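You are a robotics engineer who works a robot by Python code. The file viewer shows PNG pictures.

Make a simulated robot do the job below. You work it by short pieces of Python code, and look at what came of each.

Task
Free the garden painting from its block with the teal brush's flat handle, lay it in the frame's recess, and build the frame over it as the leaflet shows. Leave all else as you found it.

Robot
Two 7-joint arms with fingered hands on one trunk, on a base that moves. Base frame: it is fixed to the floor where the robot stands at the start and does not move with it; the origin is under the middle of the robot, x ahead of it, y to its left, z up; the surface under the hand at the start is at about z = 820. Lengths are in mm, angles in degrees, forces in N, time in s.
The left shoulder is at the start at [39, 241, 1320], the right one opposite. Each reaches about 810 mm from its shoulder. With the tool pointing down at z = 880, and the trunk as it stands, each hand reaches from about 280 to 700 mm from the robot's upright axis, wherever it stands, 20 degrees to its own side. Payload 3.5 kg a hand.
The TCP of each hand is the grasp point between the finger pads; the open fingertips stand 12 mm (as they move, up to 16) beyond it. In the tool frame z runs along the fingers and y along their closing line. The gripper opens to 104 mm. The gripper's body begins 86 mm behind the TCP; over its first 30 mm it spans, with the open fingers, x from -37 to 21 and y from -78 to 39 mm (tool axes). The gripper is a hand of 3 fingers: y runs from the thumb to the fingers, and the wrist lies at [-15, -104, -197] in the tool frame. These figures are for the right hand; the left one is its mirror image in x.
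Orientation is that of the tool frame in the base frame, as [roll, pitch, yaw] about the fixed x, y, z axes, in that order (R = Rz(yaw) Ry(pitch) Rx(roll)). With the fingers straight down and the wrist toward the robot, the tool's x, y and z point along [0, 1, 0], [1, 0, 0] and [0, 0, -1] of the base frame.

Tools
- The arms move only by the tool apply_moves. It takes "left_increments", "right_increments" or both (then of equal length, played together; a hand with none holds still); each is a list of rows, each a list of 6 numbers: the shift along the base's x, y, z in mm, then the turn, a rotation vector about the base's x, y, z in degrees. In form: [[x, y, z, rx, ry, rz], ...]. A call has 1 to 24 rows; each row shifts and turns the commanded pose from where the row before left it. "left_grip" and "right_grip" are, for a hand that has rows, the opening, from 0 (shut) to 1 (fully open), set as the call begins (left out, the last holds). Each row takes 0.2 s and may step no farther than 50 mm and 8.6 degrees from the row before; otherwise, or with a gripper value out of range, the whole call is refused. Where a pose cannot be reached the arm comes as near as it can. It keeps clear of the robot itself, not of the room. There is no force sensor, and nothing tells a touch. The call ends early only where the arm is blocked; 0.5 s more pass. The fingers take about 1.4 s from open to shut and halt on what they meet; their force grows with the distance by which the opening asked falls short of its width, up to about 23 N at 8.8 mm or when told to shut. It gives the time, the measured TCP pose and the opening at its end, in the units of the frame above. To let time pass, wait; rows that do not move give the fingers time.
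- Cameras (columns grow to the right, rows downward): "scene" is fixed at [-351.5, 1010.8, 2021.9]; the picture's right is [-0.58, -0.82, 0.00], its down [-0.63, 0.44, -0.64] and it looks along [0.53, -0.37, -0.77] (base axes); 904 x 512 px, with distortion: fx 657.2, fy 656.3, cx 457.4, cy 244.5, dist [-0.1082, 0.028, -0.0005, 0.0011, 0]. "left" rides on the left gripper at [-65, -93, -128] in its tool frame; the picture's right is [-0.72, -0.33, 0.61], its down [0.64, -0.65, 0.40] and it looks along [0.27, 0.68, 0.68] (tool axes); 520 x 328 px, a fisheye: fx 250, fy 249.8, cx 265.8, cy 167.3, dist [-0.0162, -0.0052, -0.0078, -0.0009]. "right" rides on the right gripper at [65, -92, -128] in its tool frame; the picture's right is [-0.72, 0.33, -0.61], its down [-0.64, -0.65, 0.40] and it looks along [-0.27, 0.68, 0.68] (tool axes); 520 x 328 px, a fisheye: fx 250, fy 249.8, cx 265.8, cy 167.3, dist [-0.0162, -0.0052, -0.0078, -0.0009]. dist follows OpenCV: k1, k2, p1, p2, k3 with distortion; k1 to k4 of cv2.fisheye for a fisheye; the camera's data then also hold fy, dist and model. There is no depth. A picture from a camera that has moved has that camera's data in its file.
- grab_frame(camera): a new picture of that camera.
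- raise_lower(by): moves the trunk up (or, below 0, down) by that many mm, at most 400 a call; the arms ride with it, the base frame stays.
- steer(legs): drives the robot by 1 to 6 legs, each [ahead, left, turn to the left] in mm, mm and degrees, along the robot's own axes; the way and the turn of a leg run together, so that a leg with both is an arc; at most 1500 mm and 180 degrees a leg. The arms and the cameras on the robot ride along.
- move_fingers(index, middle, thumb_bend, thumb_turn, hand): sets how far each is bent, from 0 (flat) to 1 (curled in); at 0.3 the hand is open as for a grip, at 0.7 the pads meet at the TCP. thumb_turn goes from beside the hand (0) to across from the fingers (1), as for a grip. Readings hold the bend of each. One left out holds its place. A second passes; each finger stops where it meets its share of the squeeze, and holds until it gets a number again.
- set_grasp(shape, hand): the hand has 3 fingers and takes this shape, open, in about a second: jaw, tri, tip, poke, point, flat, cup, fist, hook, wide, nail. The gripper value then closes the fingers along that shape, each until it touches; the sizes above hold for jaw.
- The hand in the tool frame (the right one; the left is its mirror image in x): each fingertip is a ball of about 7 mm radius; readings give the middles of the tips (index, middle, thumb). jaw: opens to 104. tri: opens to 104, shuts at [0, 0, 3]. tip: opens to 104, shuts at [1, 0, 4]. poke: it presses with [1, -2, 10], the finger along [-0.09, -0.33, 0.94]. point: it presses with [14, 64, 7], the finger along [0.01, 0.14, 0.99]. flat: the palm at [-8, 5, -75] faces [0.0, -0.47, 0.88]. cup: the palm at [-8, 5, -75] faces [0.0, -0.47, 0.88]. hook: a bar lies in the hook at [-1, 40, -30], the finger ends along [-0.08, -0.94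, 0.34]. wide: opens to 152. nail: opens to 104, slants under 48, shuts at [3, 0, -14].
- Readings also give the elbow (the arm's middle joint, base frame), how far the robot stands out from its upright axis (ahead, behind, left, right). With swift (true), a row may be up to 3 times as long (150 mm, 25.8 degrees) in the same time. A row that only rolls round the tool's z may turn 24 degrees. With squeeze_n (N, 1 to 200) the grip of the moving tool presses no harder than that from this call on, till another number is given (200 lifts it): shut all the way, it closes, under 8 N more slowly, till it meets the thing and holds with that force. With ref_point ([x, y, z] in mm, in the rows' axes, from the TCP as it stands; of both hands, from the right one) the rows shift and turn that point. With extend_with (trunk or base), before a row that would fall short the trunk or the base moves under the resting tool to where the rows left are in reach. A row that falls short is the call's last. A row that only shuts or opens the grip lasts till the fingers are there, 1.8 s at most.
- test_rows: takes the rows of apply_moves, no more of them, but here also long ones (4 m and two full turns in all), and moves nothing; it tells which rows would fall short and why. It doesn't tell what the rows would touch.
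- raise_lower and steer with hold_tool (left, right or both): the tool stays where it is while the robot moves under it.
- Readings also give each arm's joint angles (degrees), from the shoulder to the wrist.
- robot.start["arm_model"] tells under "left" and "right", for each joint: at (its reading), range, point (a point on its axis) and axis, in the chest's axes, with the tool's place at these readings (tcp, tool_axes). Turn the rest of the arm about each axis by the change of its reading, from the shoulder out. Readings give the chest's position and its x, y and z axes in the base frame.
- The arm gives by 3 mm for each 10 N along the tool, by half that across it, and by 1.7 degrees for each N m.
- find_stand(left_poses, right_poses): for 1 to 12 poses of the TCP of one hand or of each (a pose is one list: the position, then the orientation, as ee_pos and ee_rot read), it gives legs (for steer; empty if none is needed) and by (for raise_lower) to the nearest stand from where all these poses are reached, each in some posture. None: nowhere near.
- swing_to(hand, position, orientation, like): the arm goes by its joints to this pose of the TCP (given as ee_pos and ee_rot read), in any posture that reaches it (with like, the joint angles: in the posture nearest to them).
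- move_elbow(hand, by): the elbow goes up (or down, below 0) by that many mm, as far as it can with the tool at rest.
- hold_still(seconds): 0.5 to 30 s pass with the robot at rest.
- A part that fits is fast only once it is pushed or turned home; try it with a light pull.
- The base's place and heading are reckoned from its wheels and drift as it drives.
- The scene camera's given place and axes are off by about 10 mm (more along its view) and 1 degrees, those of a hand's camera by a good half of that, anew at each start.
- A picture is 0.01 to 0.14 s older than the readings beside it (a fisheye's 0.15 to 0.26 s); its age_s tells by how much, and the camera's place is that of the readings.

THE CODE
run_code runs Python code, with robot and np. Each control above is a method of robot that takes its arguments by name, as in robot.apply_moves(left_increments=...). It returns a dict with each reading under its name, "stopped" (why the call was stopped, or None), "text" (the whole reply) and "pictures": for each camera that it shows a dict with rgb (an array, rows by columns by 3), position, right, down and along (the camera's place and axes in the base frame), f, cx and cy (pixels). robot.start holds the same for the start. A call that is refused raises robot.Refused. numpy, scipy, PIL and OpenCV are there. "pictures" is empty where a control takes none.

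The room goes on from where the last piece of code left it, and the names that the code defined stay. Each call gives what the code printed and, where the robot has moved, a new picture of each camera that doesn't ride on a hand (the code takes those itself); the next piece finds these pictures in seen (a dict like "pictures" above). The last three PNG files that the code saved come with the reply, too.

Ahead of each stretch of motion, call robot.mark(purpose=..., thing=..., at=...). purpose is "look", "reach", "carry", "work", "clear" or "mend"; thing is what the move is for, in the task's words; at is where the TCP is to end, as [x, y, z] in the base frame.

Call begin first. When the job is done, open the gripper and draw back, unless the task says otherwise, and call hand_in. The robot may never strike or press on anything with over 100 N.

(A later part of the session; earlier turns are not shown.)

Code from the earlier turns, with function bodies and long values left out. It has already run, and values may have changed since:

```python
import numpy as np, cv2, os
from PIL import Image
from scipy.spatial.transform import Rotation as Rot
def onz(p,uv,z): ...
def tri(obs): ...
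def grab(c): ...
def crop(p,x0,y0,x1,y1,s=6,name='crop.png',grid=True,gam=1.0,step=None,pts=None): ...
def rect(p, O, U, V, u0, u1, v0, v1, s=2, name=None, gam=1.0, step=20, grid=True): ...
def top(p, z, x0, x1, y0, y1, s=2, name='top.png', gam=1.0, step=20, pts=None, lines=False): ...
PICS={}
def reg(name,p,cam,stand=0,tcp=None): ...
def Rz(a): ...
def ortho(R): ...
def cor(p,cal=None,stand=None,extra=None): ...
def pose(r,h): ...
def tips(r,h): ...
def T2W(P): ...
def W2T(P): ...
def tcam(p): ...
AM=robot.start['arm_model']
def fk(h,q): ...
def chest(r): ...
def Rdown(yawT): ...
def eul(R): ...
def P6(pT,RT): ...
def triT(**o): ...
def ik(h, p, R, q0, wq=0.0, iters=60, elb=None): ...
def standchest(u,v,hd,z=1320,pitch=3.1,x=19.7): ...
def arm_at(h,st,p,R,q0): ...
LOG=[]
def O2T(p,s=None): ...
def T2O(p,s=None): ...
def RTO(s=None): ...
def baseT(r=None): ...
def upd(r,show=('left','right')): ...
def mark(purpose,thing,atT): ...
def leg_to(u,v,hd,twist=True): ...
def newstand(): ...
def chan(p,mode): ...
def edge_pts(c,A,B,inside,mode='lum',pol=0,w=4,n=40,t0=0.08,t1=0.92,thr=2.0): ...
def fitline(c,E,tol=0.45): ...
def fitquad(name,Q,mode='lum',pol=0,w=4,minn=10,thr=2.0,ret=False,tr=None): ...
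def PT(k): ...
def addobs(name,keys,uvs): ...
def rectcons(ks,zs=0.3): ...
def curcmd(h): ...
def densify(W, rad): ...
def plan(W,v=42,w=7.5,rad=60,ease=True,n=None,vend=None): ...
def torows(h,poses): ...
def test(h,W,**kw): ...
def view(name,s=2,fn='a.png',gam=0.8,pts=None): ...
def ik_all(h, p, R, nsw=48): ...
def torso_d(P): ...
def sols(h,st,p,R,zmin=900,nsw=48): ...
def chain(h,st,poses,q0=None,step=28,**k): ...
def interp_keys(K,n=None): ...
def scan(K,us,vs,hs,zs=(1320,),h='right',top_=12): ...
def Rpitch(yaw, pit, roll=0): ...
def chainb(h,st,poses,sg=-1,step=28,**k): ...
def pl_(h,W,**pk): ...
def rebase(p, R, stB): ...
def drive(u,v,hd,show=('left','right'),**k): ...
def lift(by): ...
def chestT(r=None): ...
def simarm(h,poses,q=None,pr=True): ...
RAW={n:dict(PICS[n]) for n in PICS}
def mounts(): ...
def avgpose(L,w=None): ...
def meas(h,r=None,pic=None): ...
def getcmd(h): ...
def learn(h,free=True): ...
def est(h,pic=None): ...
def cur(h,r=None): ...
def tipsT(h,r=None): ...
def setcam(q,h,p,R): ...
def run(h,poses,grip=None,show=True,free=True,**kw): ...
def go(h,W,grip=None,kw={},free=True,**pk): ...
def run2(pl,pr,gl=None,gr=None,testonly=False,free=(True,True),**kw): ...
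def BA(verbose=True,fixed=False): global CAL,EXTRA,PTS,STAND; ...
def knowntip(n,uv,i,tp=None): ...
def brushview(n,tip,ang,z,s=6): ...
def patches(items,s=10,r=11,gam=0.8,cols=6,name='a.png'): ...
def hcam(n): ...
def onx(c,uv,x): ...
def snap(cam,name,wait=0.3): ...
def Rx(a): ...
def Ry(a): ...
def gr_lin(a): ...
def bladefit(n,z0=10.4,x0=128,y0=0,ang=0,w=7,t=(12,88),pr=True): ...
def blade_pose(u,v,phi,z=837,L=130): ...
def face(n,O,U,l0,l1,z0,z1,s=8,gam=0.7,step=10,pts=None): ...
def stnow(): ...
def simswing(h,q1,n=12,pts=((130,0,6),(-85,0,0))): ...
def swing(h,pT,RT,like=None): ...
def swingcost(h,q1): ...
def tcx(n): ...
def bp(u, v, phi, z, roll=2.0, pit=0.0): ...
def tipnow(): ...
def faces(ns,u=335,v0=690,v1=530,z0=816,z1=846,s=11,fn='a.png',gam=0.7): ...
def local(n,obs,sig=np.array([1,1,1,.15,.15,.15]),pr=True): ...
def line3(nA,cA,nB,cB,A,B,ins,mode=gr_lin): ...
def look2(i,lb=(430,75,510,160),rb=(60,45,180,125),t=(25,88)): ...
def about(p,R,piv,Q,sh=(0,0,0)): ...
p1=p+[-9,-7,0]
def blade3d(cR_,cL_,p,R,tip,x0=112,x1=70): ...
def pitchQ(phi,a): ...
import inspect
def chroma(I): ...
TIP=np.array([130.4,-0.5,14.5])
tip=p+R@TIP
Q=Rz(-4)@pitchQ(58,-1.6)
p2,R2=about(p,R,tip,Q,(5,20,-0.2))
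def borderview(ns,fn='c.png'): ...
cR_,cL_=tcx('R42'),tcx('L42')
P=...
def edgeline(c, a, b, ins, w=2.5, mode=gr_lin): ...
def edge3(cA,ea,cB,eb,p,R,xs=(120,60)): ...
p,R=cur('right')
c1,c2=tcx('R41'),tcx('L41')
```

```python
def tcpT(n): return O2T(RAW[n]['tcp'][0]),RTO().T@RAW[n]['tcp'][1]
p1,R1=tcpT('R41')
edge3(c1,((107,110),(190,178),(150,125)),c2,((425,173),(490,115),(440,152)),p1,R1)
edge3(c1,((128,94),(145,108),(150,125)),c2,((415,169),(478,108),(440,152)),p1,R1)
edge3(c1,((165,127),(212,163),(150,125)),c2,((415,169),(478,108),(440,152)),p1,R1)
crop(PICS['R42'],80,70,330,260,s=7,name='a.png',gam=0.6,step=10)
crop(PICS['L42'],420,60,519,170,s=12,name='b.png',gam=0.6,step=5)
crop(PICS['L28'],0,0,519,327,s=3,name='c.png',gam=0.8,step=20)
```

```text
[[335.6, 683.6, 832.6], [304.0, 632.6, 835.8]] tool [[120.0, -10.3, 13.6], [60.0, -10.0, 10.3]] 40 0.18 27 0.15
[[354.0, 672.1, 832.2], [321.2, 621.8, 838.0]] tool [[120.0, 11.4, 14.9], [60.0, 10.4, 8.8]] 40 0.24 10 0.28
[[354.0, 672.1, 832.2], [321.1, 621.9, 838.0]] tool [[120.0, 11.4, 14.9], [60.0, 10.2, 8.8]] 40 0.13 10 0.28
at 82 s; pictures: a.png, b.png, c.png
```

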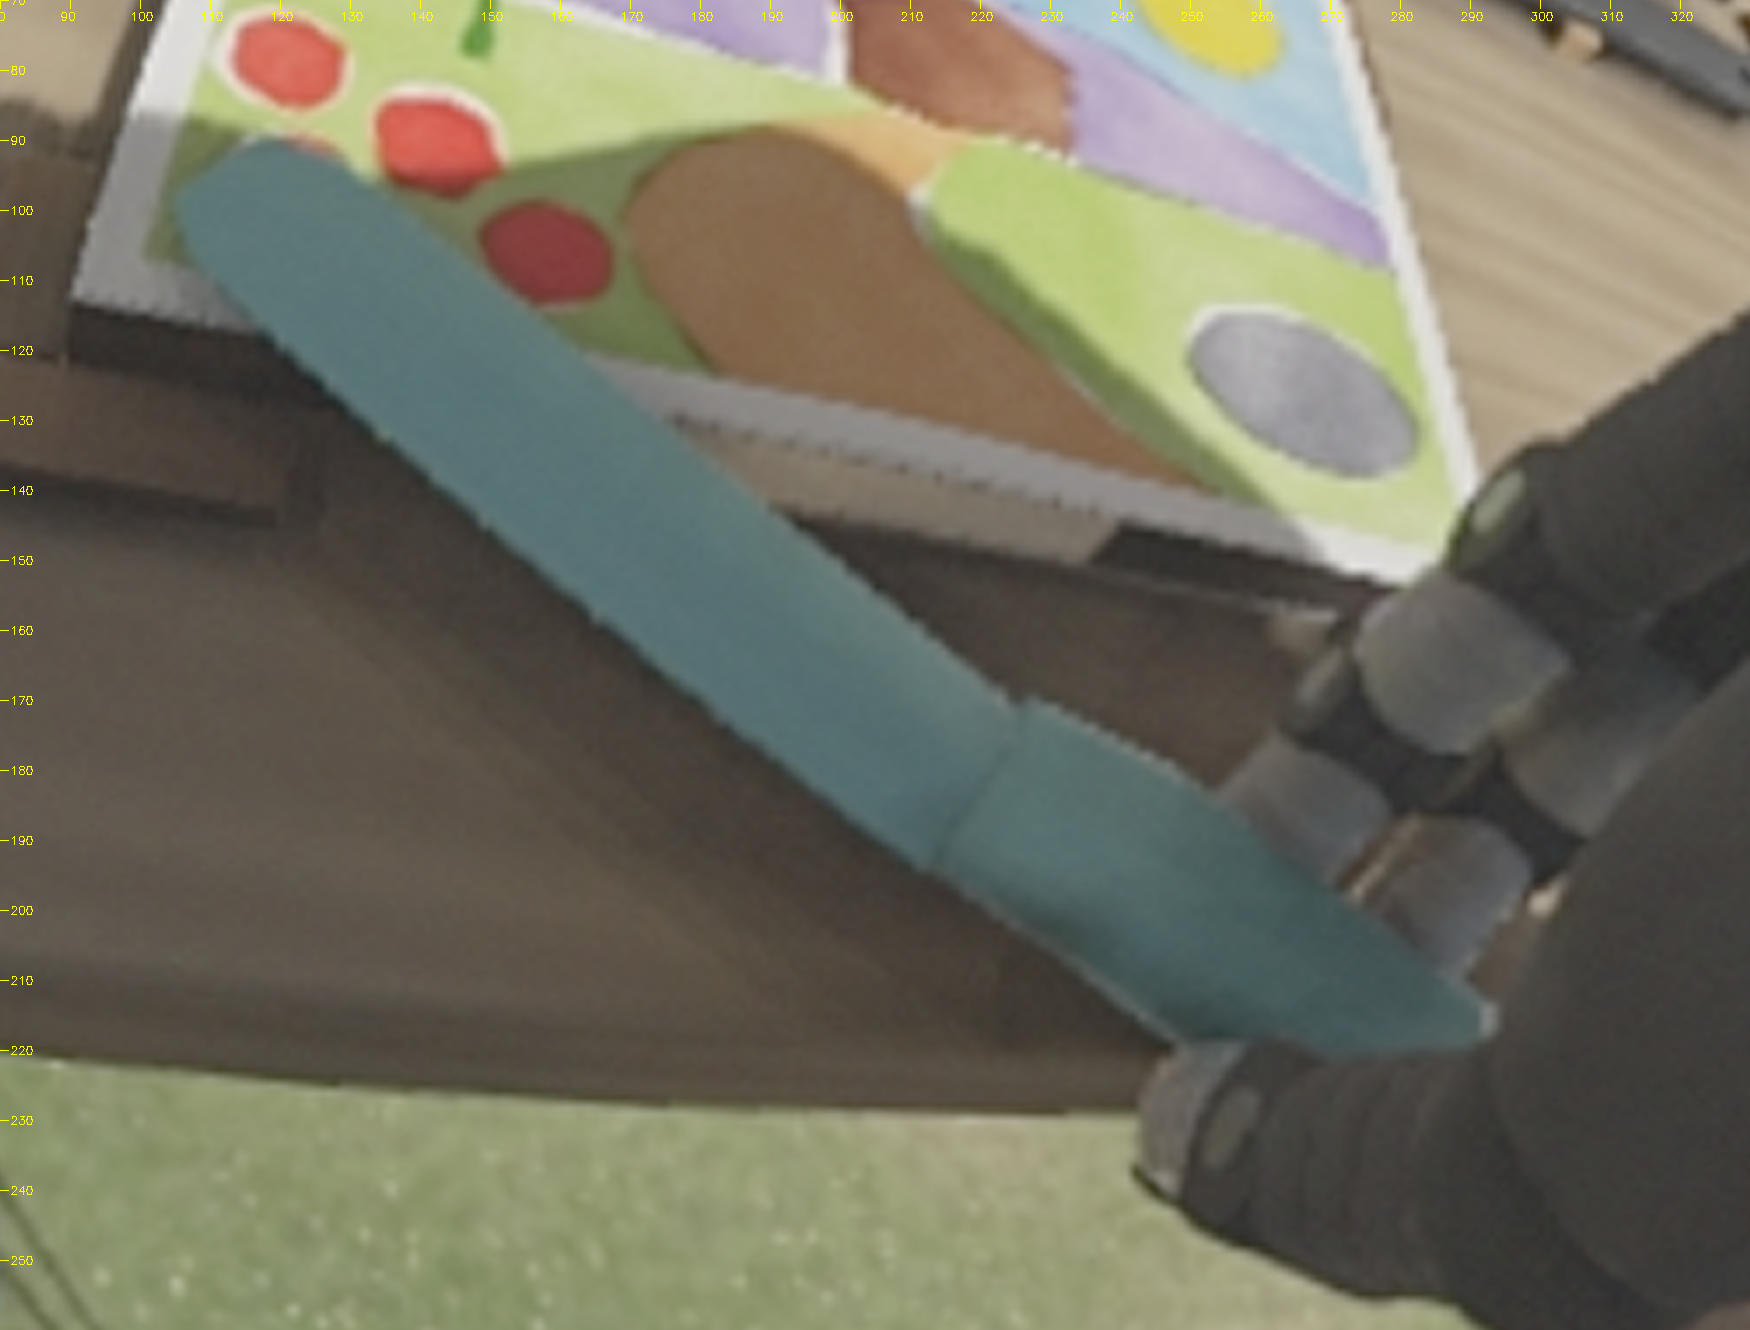

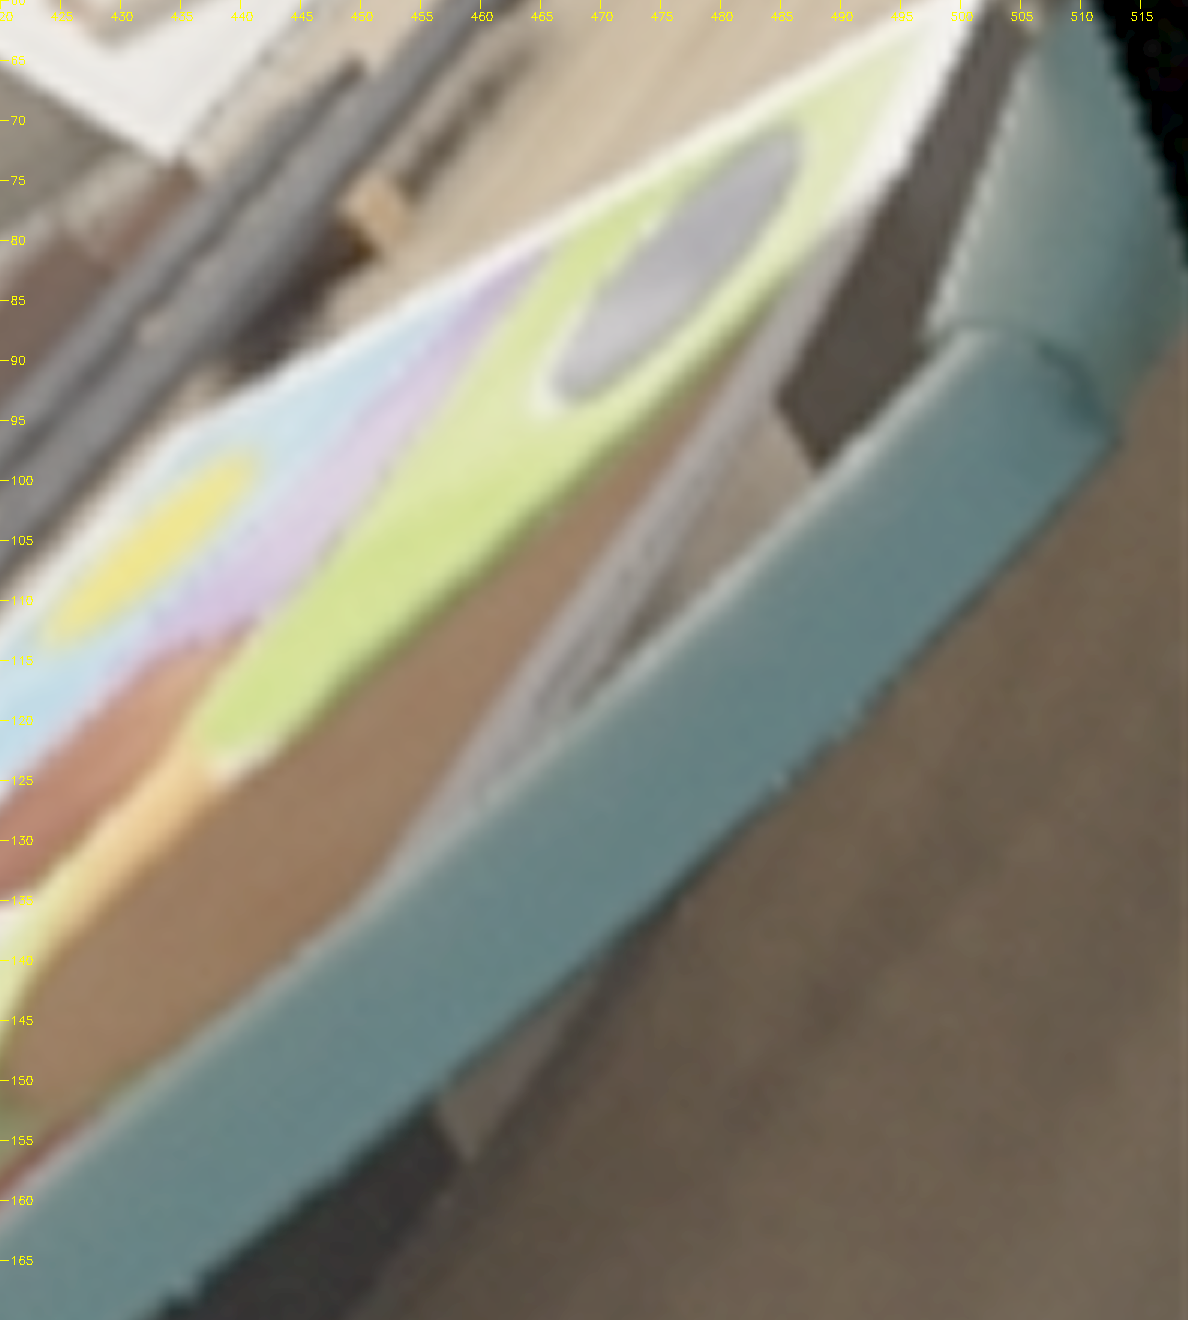

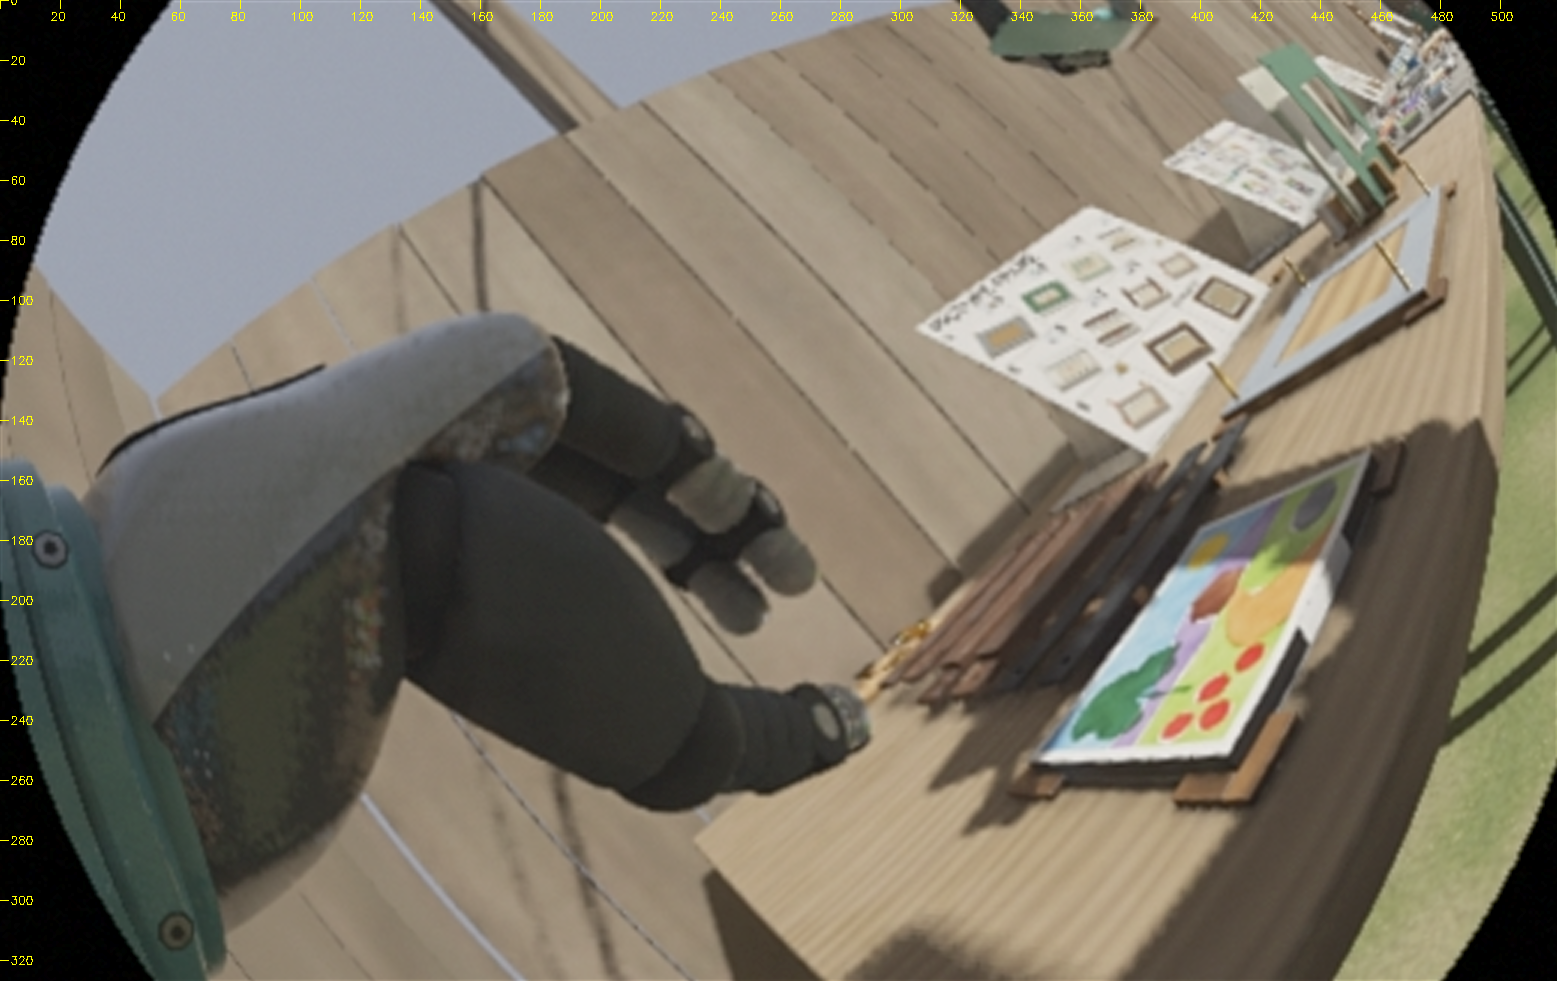

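```python
print(AM['right']['range'])
for r in LOG[-14:]: print(r['time'],np.round(O2T(r['right_ee_pos']),0),np.round(r['right_joint angles']))
print(baseT(),stnow())
TIP=np.array([130.2,0.6,13.6])
pc,Rc=curcmd('right'); print(Rc.round(3))
def pose_tip(u,v,z,phi,R0=None,phi0=None,dp=0):
    R=Rz(phi)@Ry(dp)@Rz(-PHI0)@RB0; return np.array([u,v,z])-R@TIP,R
RB0=Rc.copy(); PHI0=np.degrees(np.arctan2(Rc[1,0],Rc[0,0])); print(PHI0)
for phi in (50,45,40,35,30,25,20):
    for (u,v) in((335,628),(360,645),(355,720)):
        p,R=pose_tip(u,v,832,phi); Q,E=sols('right',stnow(),p,R,zmin=880)
        Q2=Q[(Q[:,5]<0)&(Q[:,1]<60)] if len(Q) else Q
        print(phi,(u,v),len(Q),len(Q2),Q2[np.argmin(Q2[:,6])].round(0) if len(Q2) else '')
```

```text
[[-66.0, 170.0], [-23.0, 147.0], [-147.0, 147.0], [2.0, 144.0], [-164.0, 164.0], [-115.0, 115.0], [-172.0, 172.0]]
59.7 [ 317.  501. 1060.] [-53. 134.  49. 130.  56. -60.  95.]
62.9 [291. 345. 980.] [ 27.  82. -42. 136.  36. -64.  68.]
65.5 [226. 521. 849.] [  12.    8.  -45.  110.  -31. -115.   90.]
66.6 [234. 535. 840.] [  13.    5.  -45.  105.  -31. -114.   90.]
67.8 [240. 543. 841.] [  15.    4.  -45.  103.  -31. -113.   90.]
68.6 [247. 549. 841.] [  16.    3.  -44.  101.  -31. -113.   90.]
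70.3 [243. 548. 838.] [  15.    3.  -44.  101.  -31. -112.   90.]
72.0 [247. 548. 838.] [  15.    3.  -44.  101.  -31. -112.   90.]
73.7 [249. 546. 841.] [  16.    3.  -44.  101.  -31. -112.   89.]
75.9 [290. 511. 848.] [ 16.  18. -42. 110. -17. -96.  72.]
77.2 [264. 518. 847.] [  14.   13.  -43.  110.  -24. -105.   81.]
79.3 [268. 560. 846.] [  18.    6.  -46.  103.  -26. -106.   82.]
80.7 [280. 577. 846.] [  20.    4.  -45.   98.  -26. -104.   82.]
82.2 [279. 603. 842.] [  22.   -1.  -47.   93.  -28. -105.   88.]
[-163.08461111  580.21601562   13.13125547] (np.float64(-134.28661408392142), np.float64(589.1247398535189), np.float64(13.158201413058201), np.float64(1274.6), np.float64(4.559607390985283), 0.0)
[[ 0.587  0.808  0.049]
 [ 0.809 -0.588  0.01 ]
 [ 0.037  0.034 -0.999]]
54.045452893610424
50 (335, 628) 21 10 [  11.    7.  -41.  108.  -31. -106.   85.]
50 (360, 645) 29 17 [  12.   -1.  -35.  101.  -37. -101.   79.]
50 (355, 720) 26 14 [  24.   -4.  -49.   88.  -28. -108.   94.]
45 (335, 628) 15 6 [  12.    5.  -43.  105.  -32. -110.   90.]
45 (360, 645) 21 10 [  16.    1.  -41.   99.  -32. -108.   89.]
45 (355, 720) 22 11 [  25.   -6.  -50.   85.  -28. -111.   99.]
40 (335, 628) 10 3 [  67.   17. -108.  103.   41. -109.  159.]
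40 (360, 645) 16 7 [  17.   -1.  -42.   96.  -33. -112.   94.]
40 (355, 720) 18 9 [  61.    1.  -97.   81.   35. -111.  147.]
35 (335, 628) 9 2 [  67.   14. -107.  100.   45. -111.  163.]
35 (360, 645) 12 4 [  67.   12. -104.   93.   44. -109.  158.]
35 (355, 720) 18 9 [  61.   -2.  -96.   77.   38. -112.  151.]
30 (335, 628) 9 1 [  66.   11. -106.   97.   49. -112.  168.]
30 (360, 645) 11 3 [  67.    9. -104.   90.   47. -110.  162.]
30 (355, 720) 14 7 [  65.   -6. -102.   72.   47. -110.  158.]
25 (335, 628) 7 0 
25 (360, 645) 10 2 [  66.    6. -103.   86.   51. -111.  166.]
25 (355, 720) 12 6 [  65.   -9. -101.   66.   50. -110.  160.]
20 (335, 628) 7 0 
20 (360, 645) 9 1 [  66.    3. -102.   81.   53. -112.  169.]
20 (355, 720) 9 4 [  64.  -13. -100.   60.   52. -110.  163.]
at 82 s; pictures: none, as the robot has not moved
```

```python
TIP=Rc.T@(np.array([355.4,707.9,834.0])-pc); print(TIP)
W=[pose_tip(329,668,834.5,51),pose_tip(324,622,833,45),pose_tip(326,619.5,831.4,45),pose_tip(331,624.5,831.4,45)]
mark('mend','teal brush: bring its handle back to the gap in the glue',W[-1][0])
go('right',W,v=20,w=3,rad=6,vend=4)
def look3(i,lb=(445,85,500,150),rb=(85,70,165,120),sl=20,sr=20):
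    snap('right',f'R{i}');snap('left',f'L{i}')
    crop(PICS[f'L{i}'],*lb,s=sl,name='a.png',gam=0.8,step=5)
    crop(PICS[f'R{i}'],*rb,s=sr,name='b.png',gam=0.8,step=5)
look3(43)
faces(['L43','R43'],u=337,v0=670,v1=590,z0=818,z1=842,s=22,fn='c.png',gam=0.8)
```

```text
[130.862458     0.09997532  13.22471022]
right t 84.5 [237.7 532.3 839.9] z [ 0.048  0.001 -0.999] y [ 0.705 -0.708  0.033] w 17.9 elb [  0. 365. 975.] q [12, 6, -44, 106, -32, -111, 91]
   err [-0.1  0.3  0.1] [-0.04  0.21 -0.1 ]
at 84 s; pictures: scene, a.png, b.png, c.png
```

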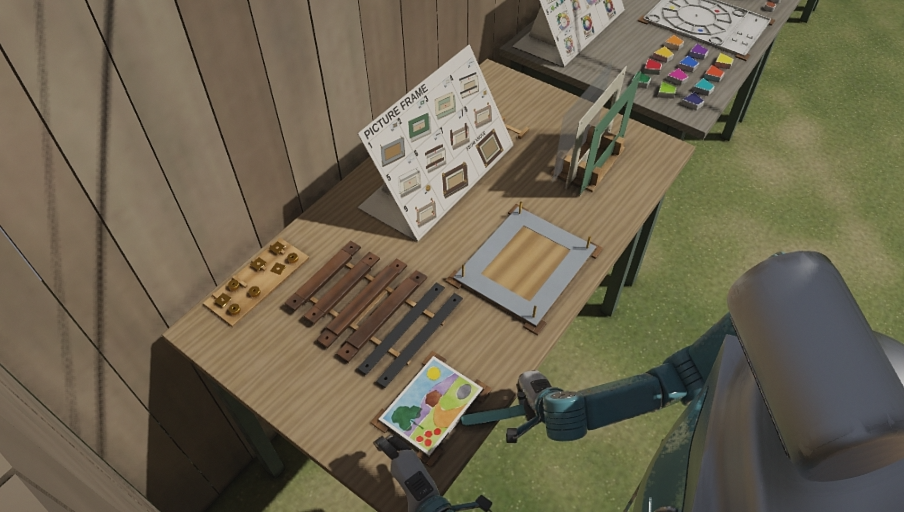

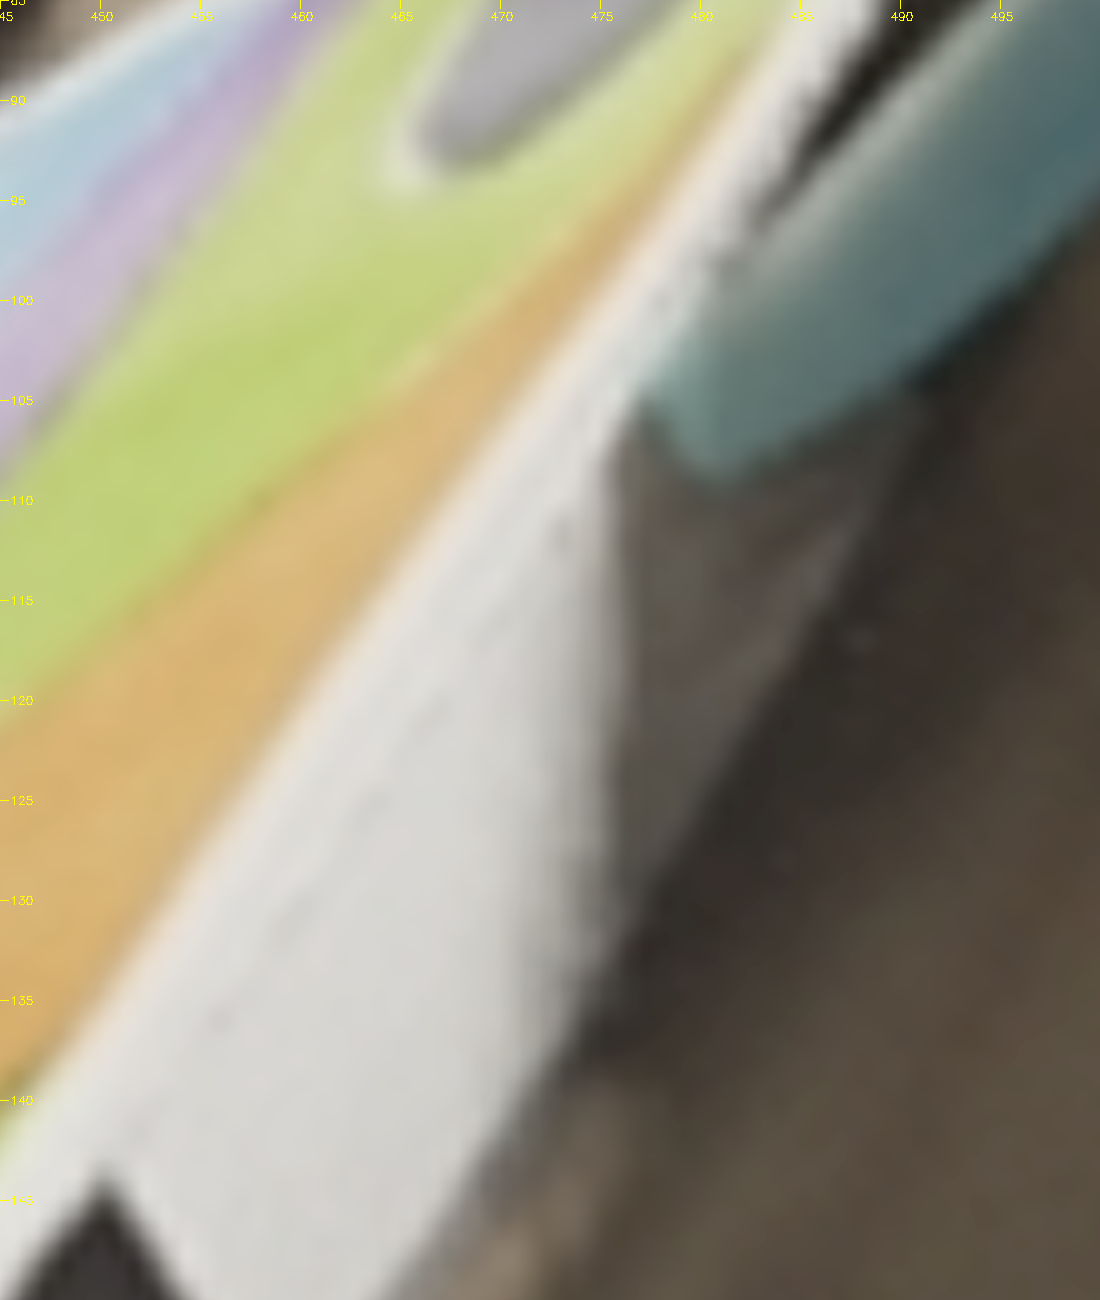

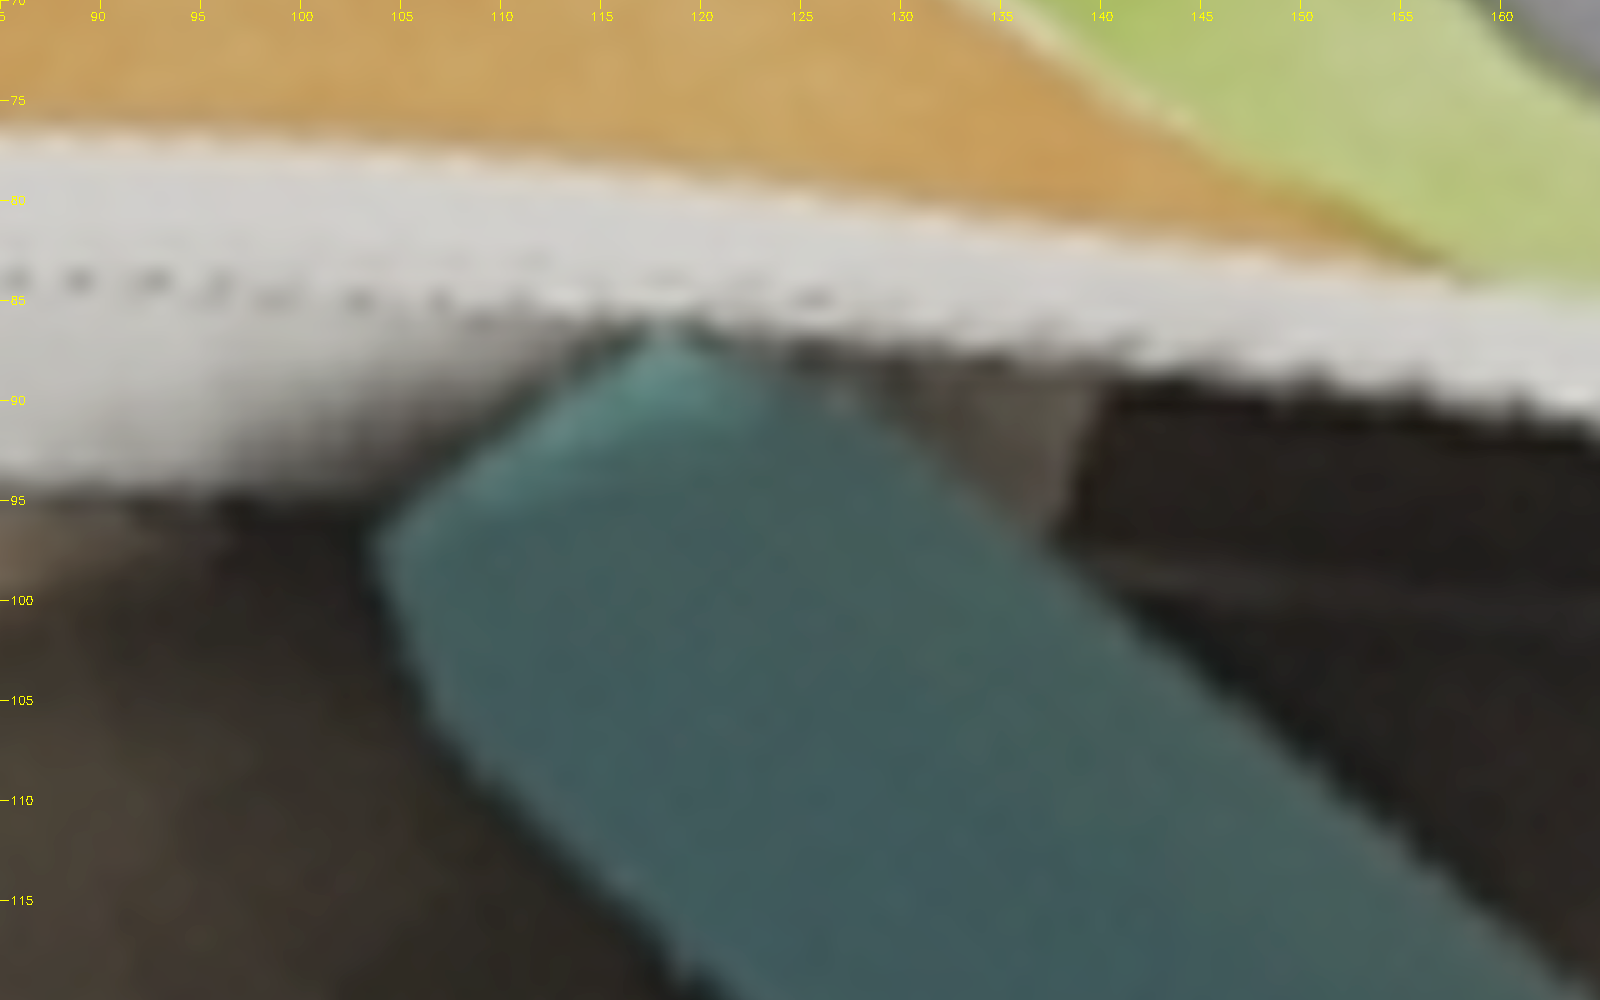

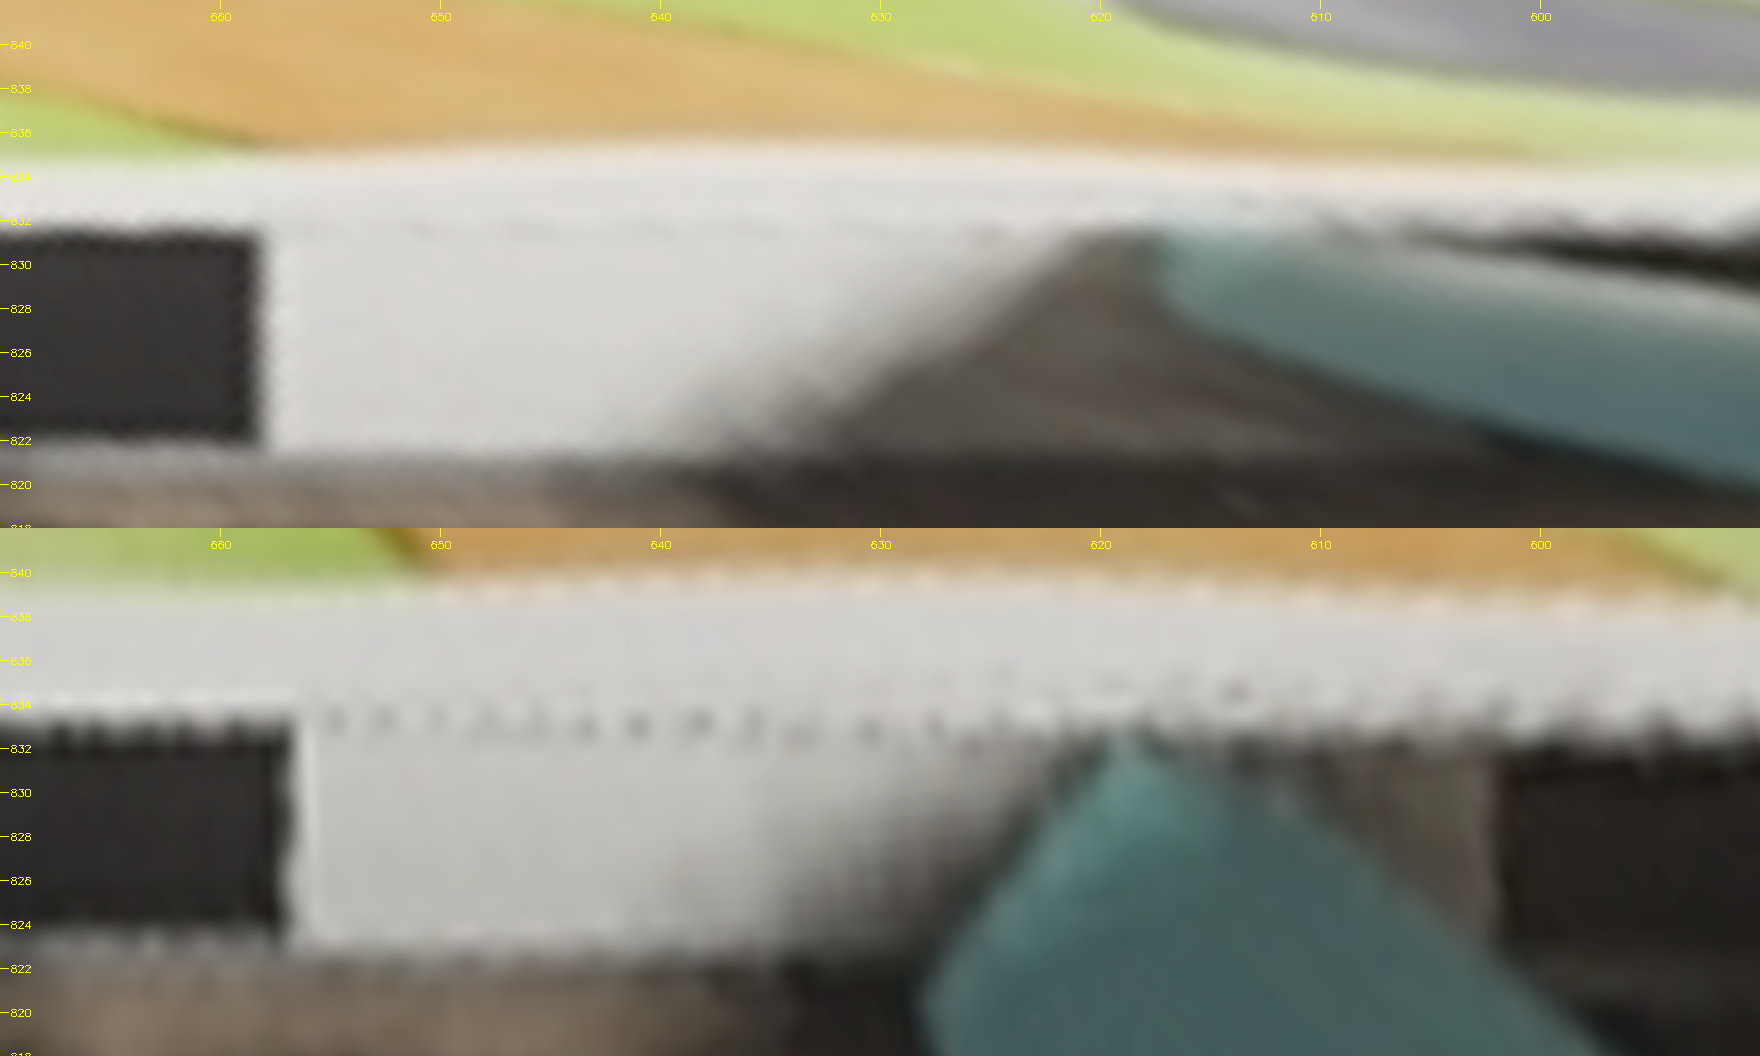

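```python
W=[pose_tip(335.2,631,831.4,45)]
mark('work','garden painting: slip the brush handle into the gap',W[-1][0])
go('right',W,v=3,w=3,free=False)
look3(44)
faces(['L44','R44'],u=337,v0=670,v1=590,z0=818,z1=842,s=22,fn='c.png',gam=0.8)
```

```text
right t 85.6 [242.1 538.5 839.2] z [ 0.046  0.    -0.999] y [ 0.705 -0.709  0.032] w 17.9 elb [  8. 368. 976.] q [13, 5, -44, 105, -31, -111, 92]
   err [ 0.1 -0.1 -0.7] [-0.09  0.22 -0.1 ]
at 86 s; pictures: scene, a.png, b.png, c.png
```

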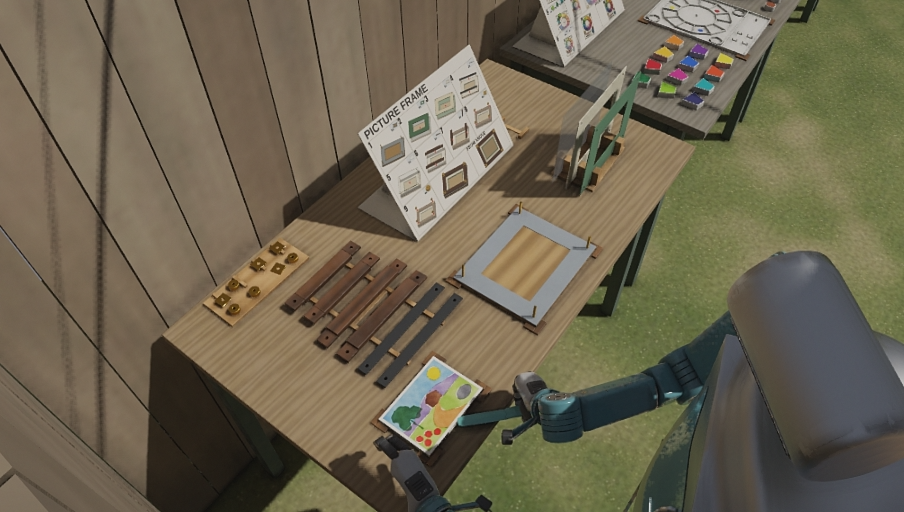

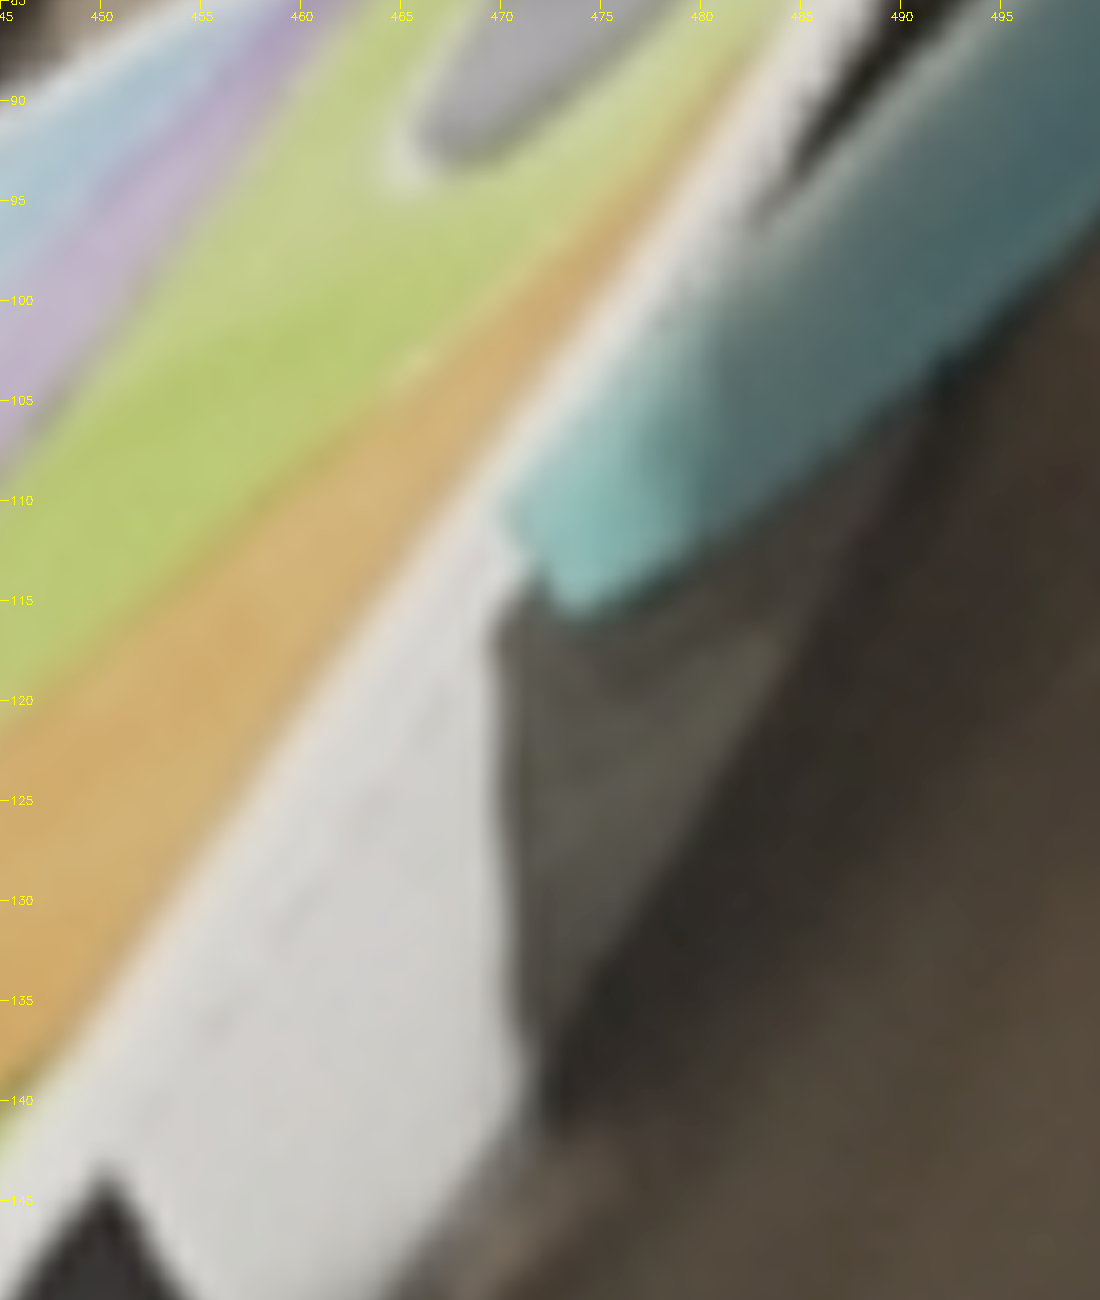

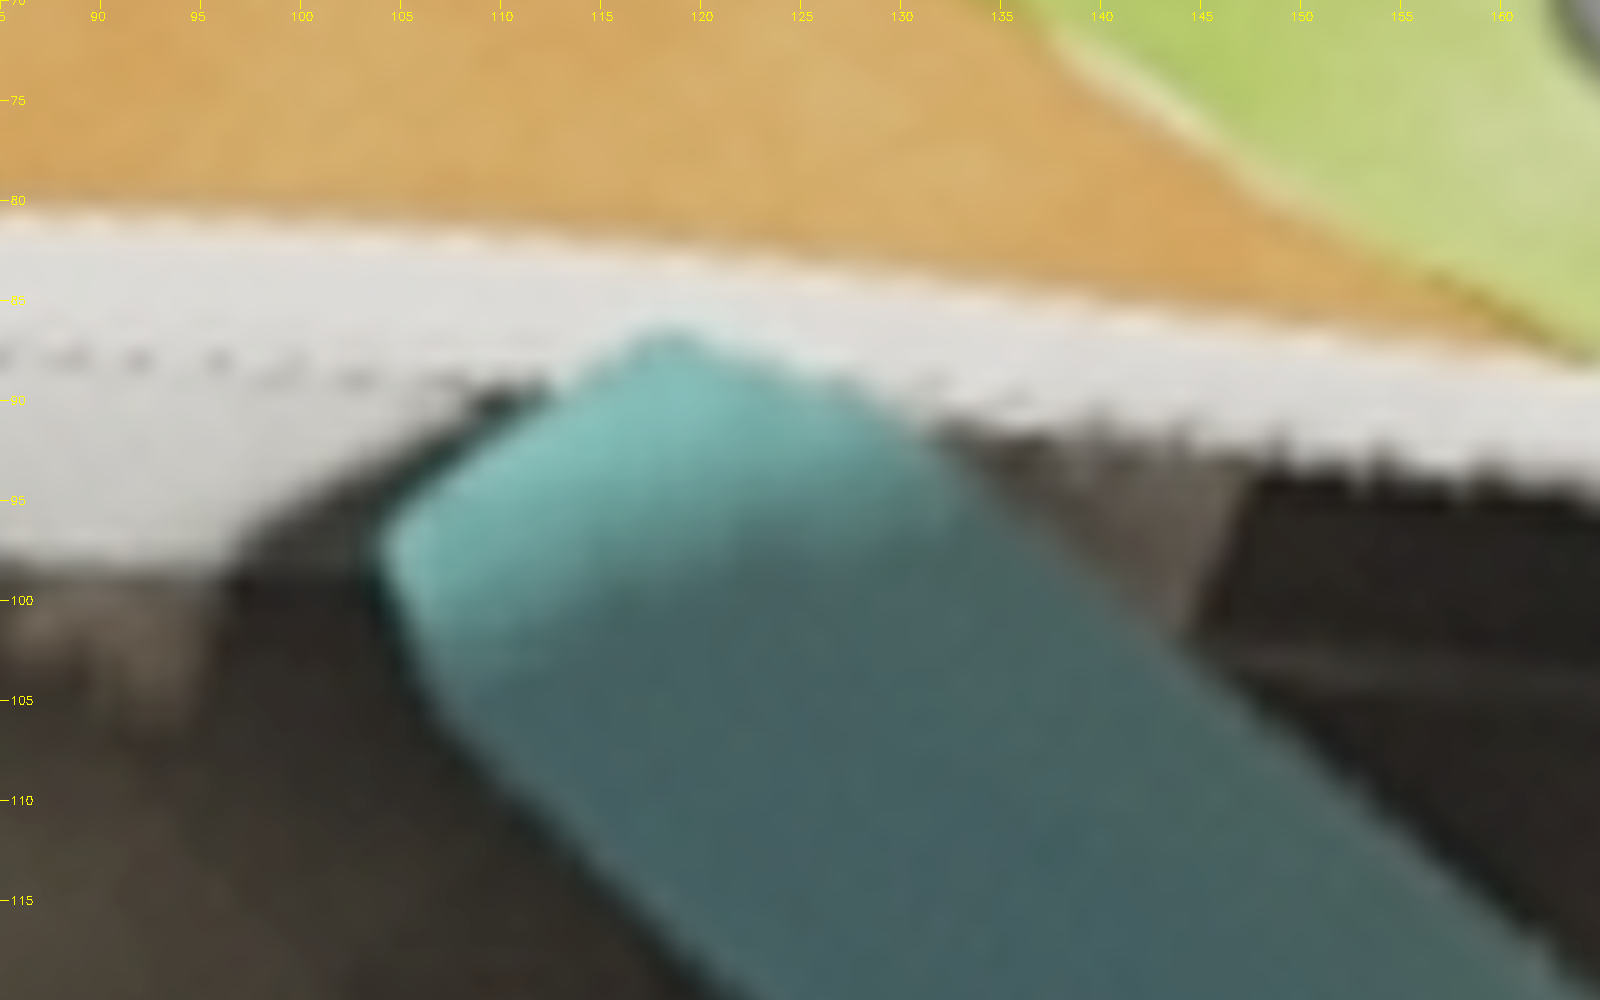

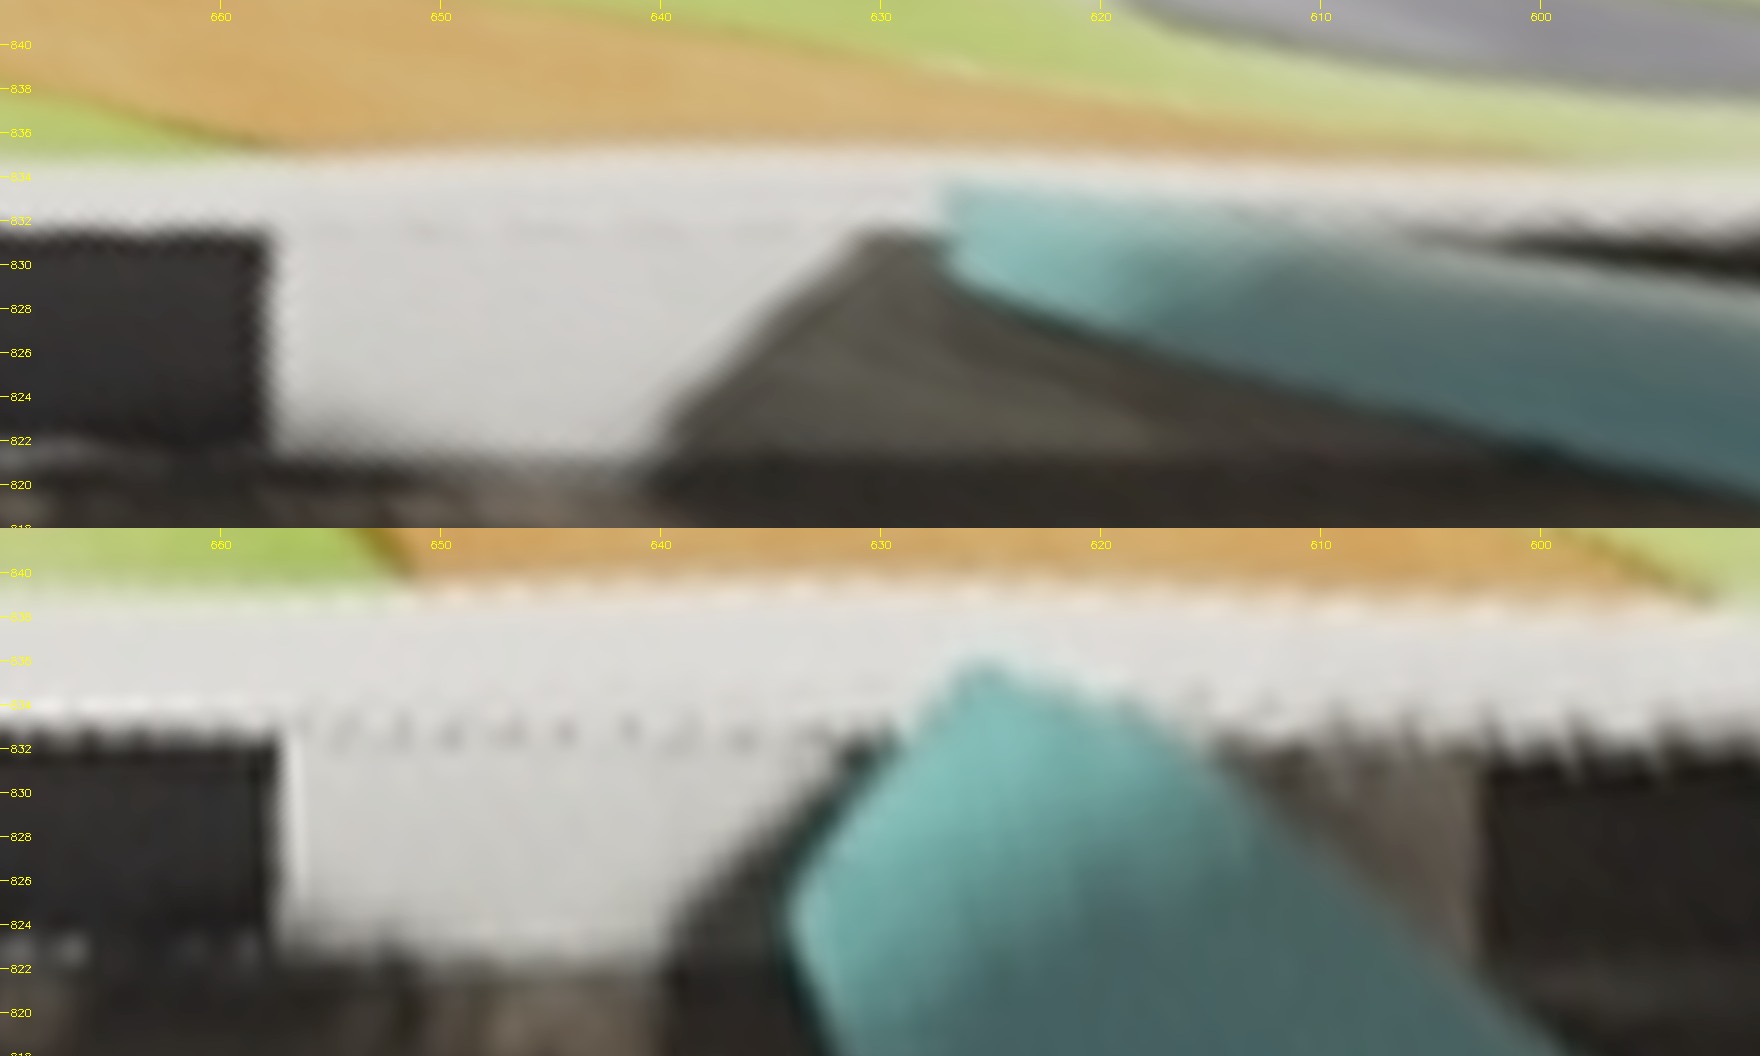

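```python
from scipy.optimize import least_squares
ZP=831.3; UF=337.0
def lumf(a): return a.mean(-1)
def shiftcam(c,e,piv=np.array([337,630,831.])):
    q=dict(c); Rm=Rot.from_rotvec(np.radians(e[3:6])).as_matrix()
    q['position']=piv+Rm@(c['position']-piv)+e[:3]
    for k in('right','down','along'): q[k]=Rm@c[k]
    return q
def onface(c,E): return onx(c,E,UF)
def regface(n,segs=((660,700),(570,598)),ends=(657.2,602.6),pr=True):
    c=tcam(n); Et=[];Ev=[]
    for a,b in segs:
        E=edge_pts(c,[UF,a,ZP],[UF,b,ZP],[UF,(a+b)/2,ZP+5],'lum',1,w=3,t0=0,t1=1,thr=8)
        if len(E)>5: nn,inl,_=fitline(c,E); Et.append(E[inl])
    for v in ends:
        E=edge_pts(c,[UF,v,ZP-2],[UF,v,ZP-7.5],[UF,630,ZP-5],'lum',1,w=3,n=12,t0=0,t1=1,thr=3)
        if len(E)>4: Ev.append((v,E))
    def f(e):
        q=shiftcam(c,e); out=[onface(q,np.vstack(Et))[:,2]-ZP]+[onface(q,E)[:,1]-v for v,E in Ev]
        return np.r_[np.concatenate(out)/0.2,e/np.array([1,1,1,.3,.15,.15])]
    s=least_squares(f,np.zeros(6),loss='soft_l1')
    if pr: print(n,s.x.round(2),[len(E) for E in Et],[len(E) for _,E in Ev],np.median(np.abs(s.fun))*0.2)
    return shiftcam(c,s.x)
cR_=regface('R44'); cL_=regface('L44',ends=(657.2,))
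p,R=cur('right')
a=edge3(cR_,((108,107),(160,154),(140,120)),cL_,((482,111.5),(505,90),(490,98)),p,R,xs=(130,120,90,60))
crop(PICS['L44'],465,50,519,125,s=16,name='a.png',gam=0.7,step=5)
crop(PICS['R44'],90,75,230,200,s=11,name='b.png',gam=0.6,step=5)
```

```text
R44 [-0.45 -0.07 -0.93 -0.43 -0.02  0.05] [40, 40] [12, 12] 0.11962468218331423
L44 [ 0.18 -0.68 -0.63  0.15 -0.01 -0.  ] [37, 36] [12] 0.1369179640098099
[[326.6, 638.3, 832.7], [319.6, 631.1, 832.5], [298.6, 609.8, 831.8], [277.5, 588.4, 831.2]] tool [[130.0, -11.4, 10.3], [120.0, -11.3, 10.2], [90.0, -11.0, 9.9], [60.0, -10.7, 9.6]] 40 0.2 40 0.13
at 86 s; pictures: a.png, b.png
```

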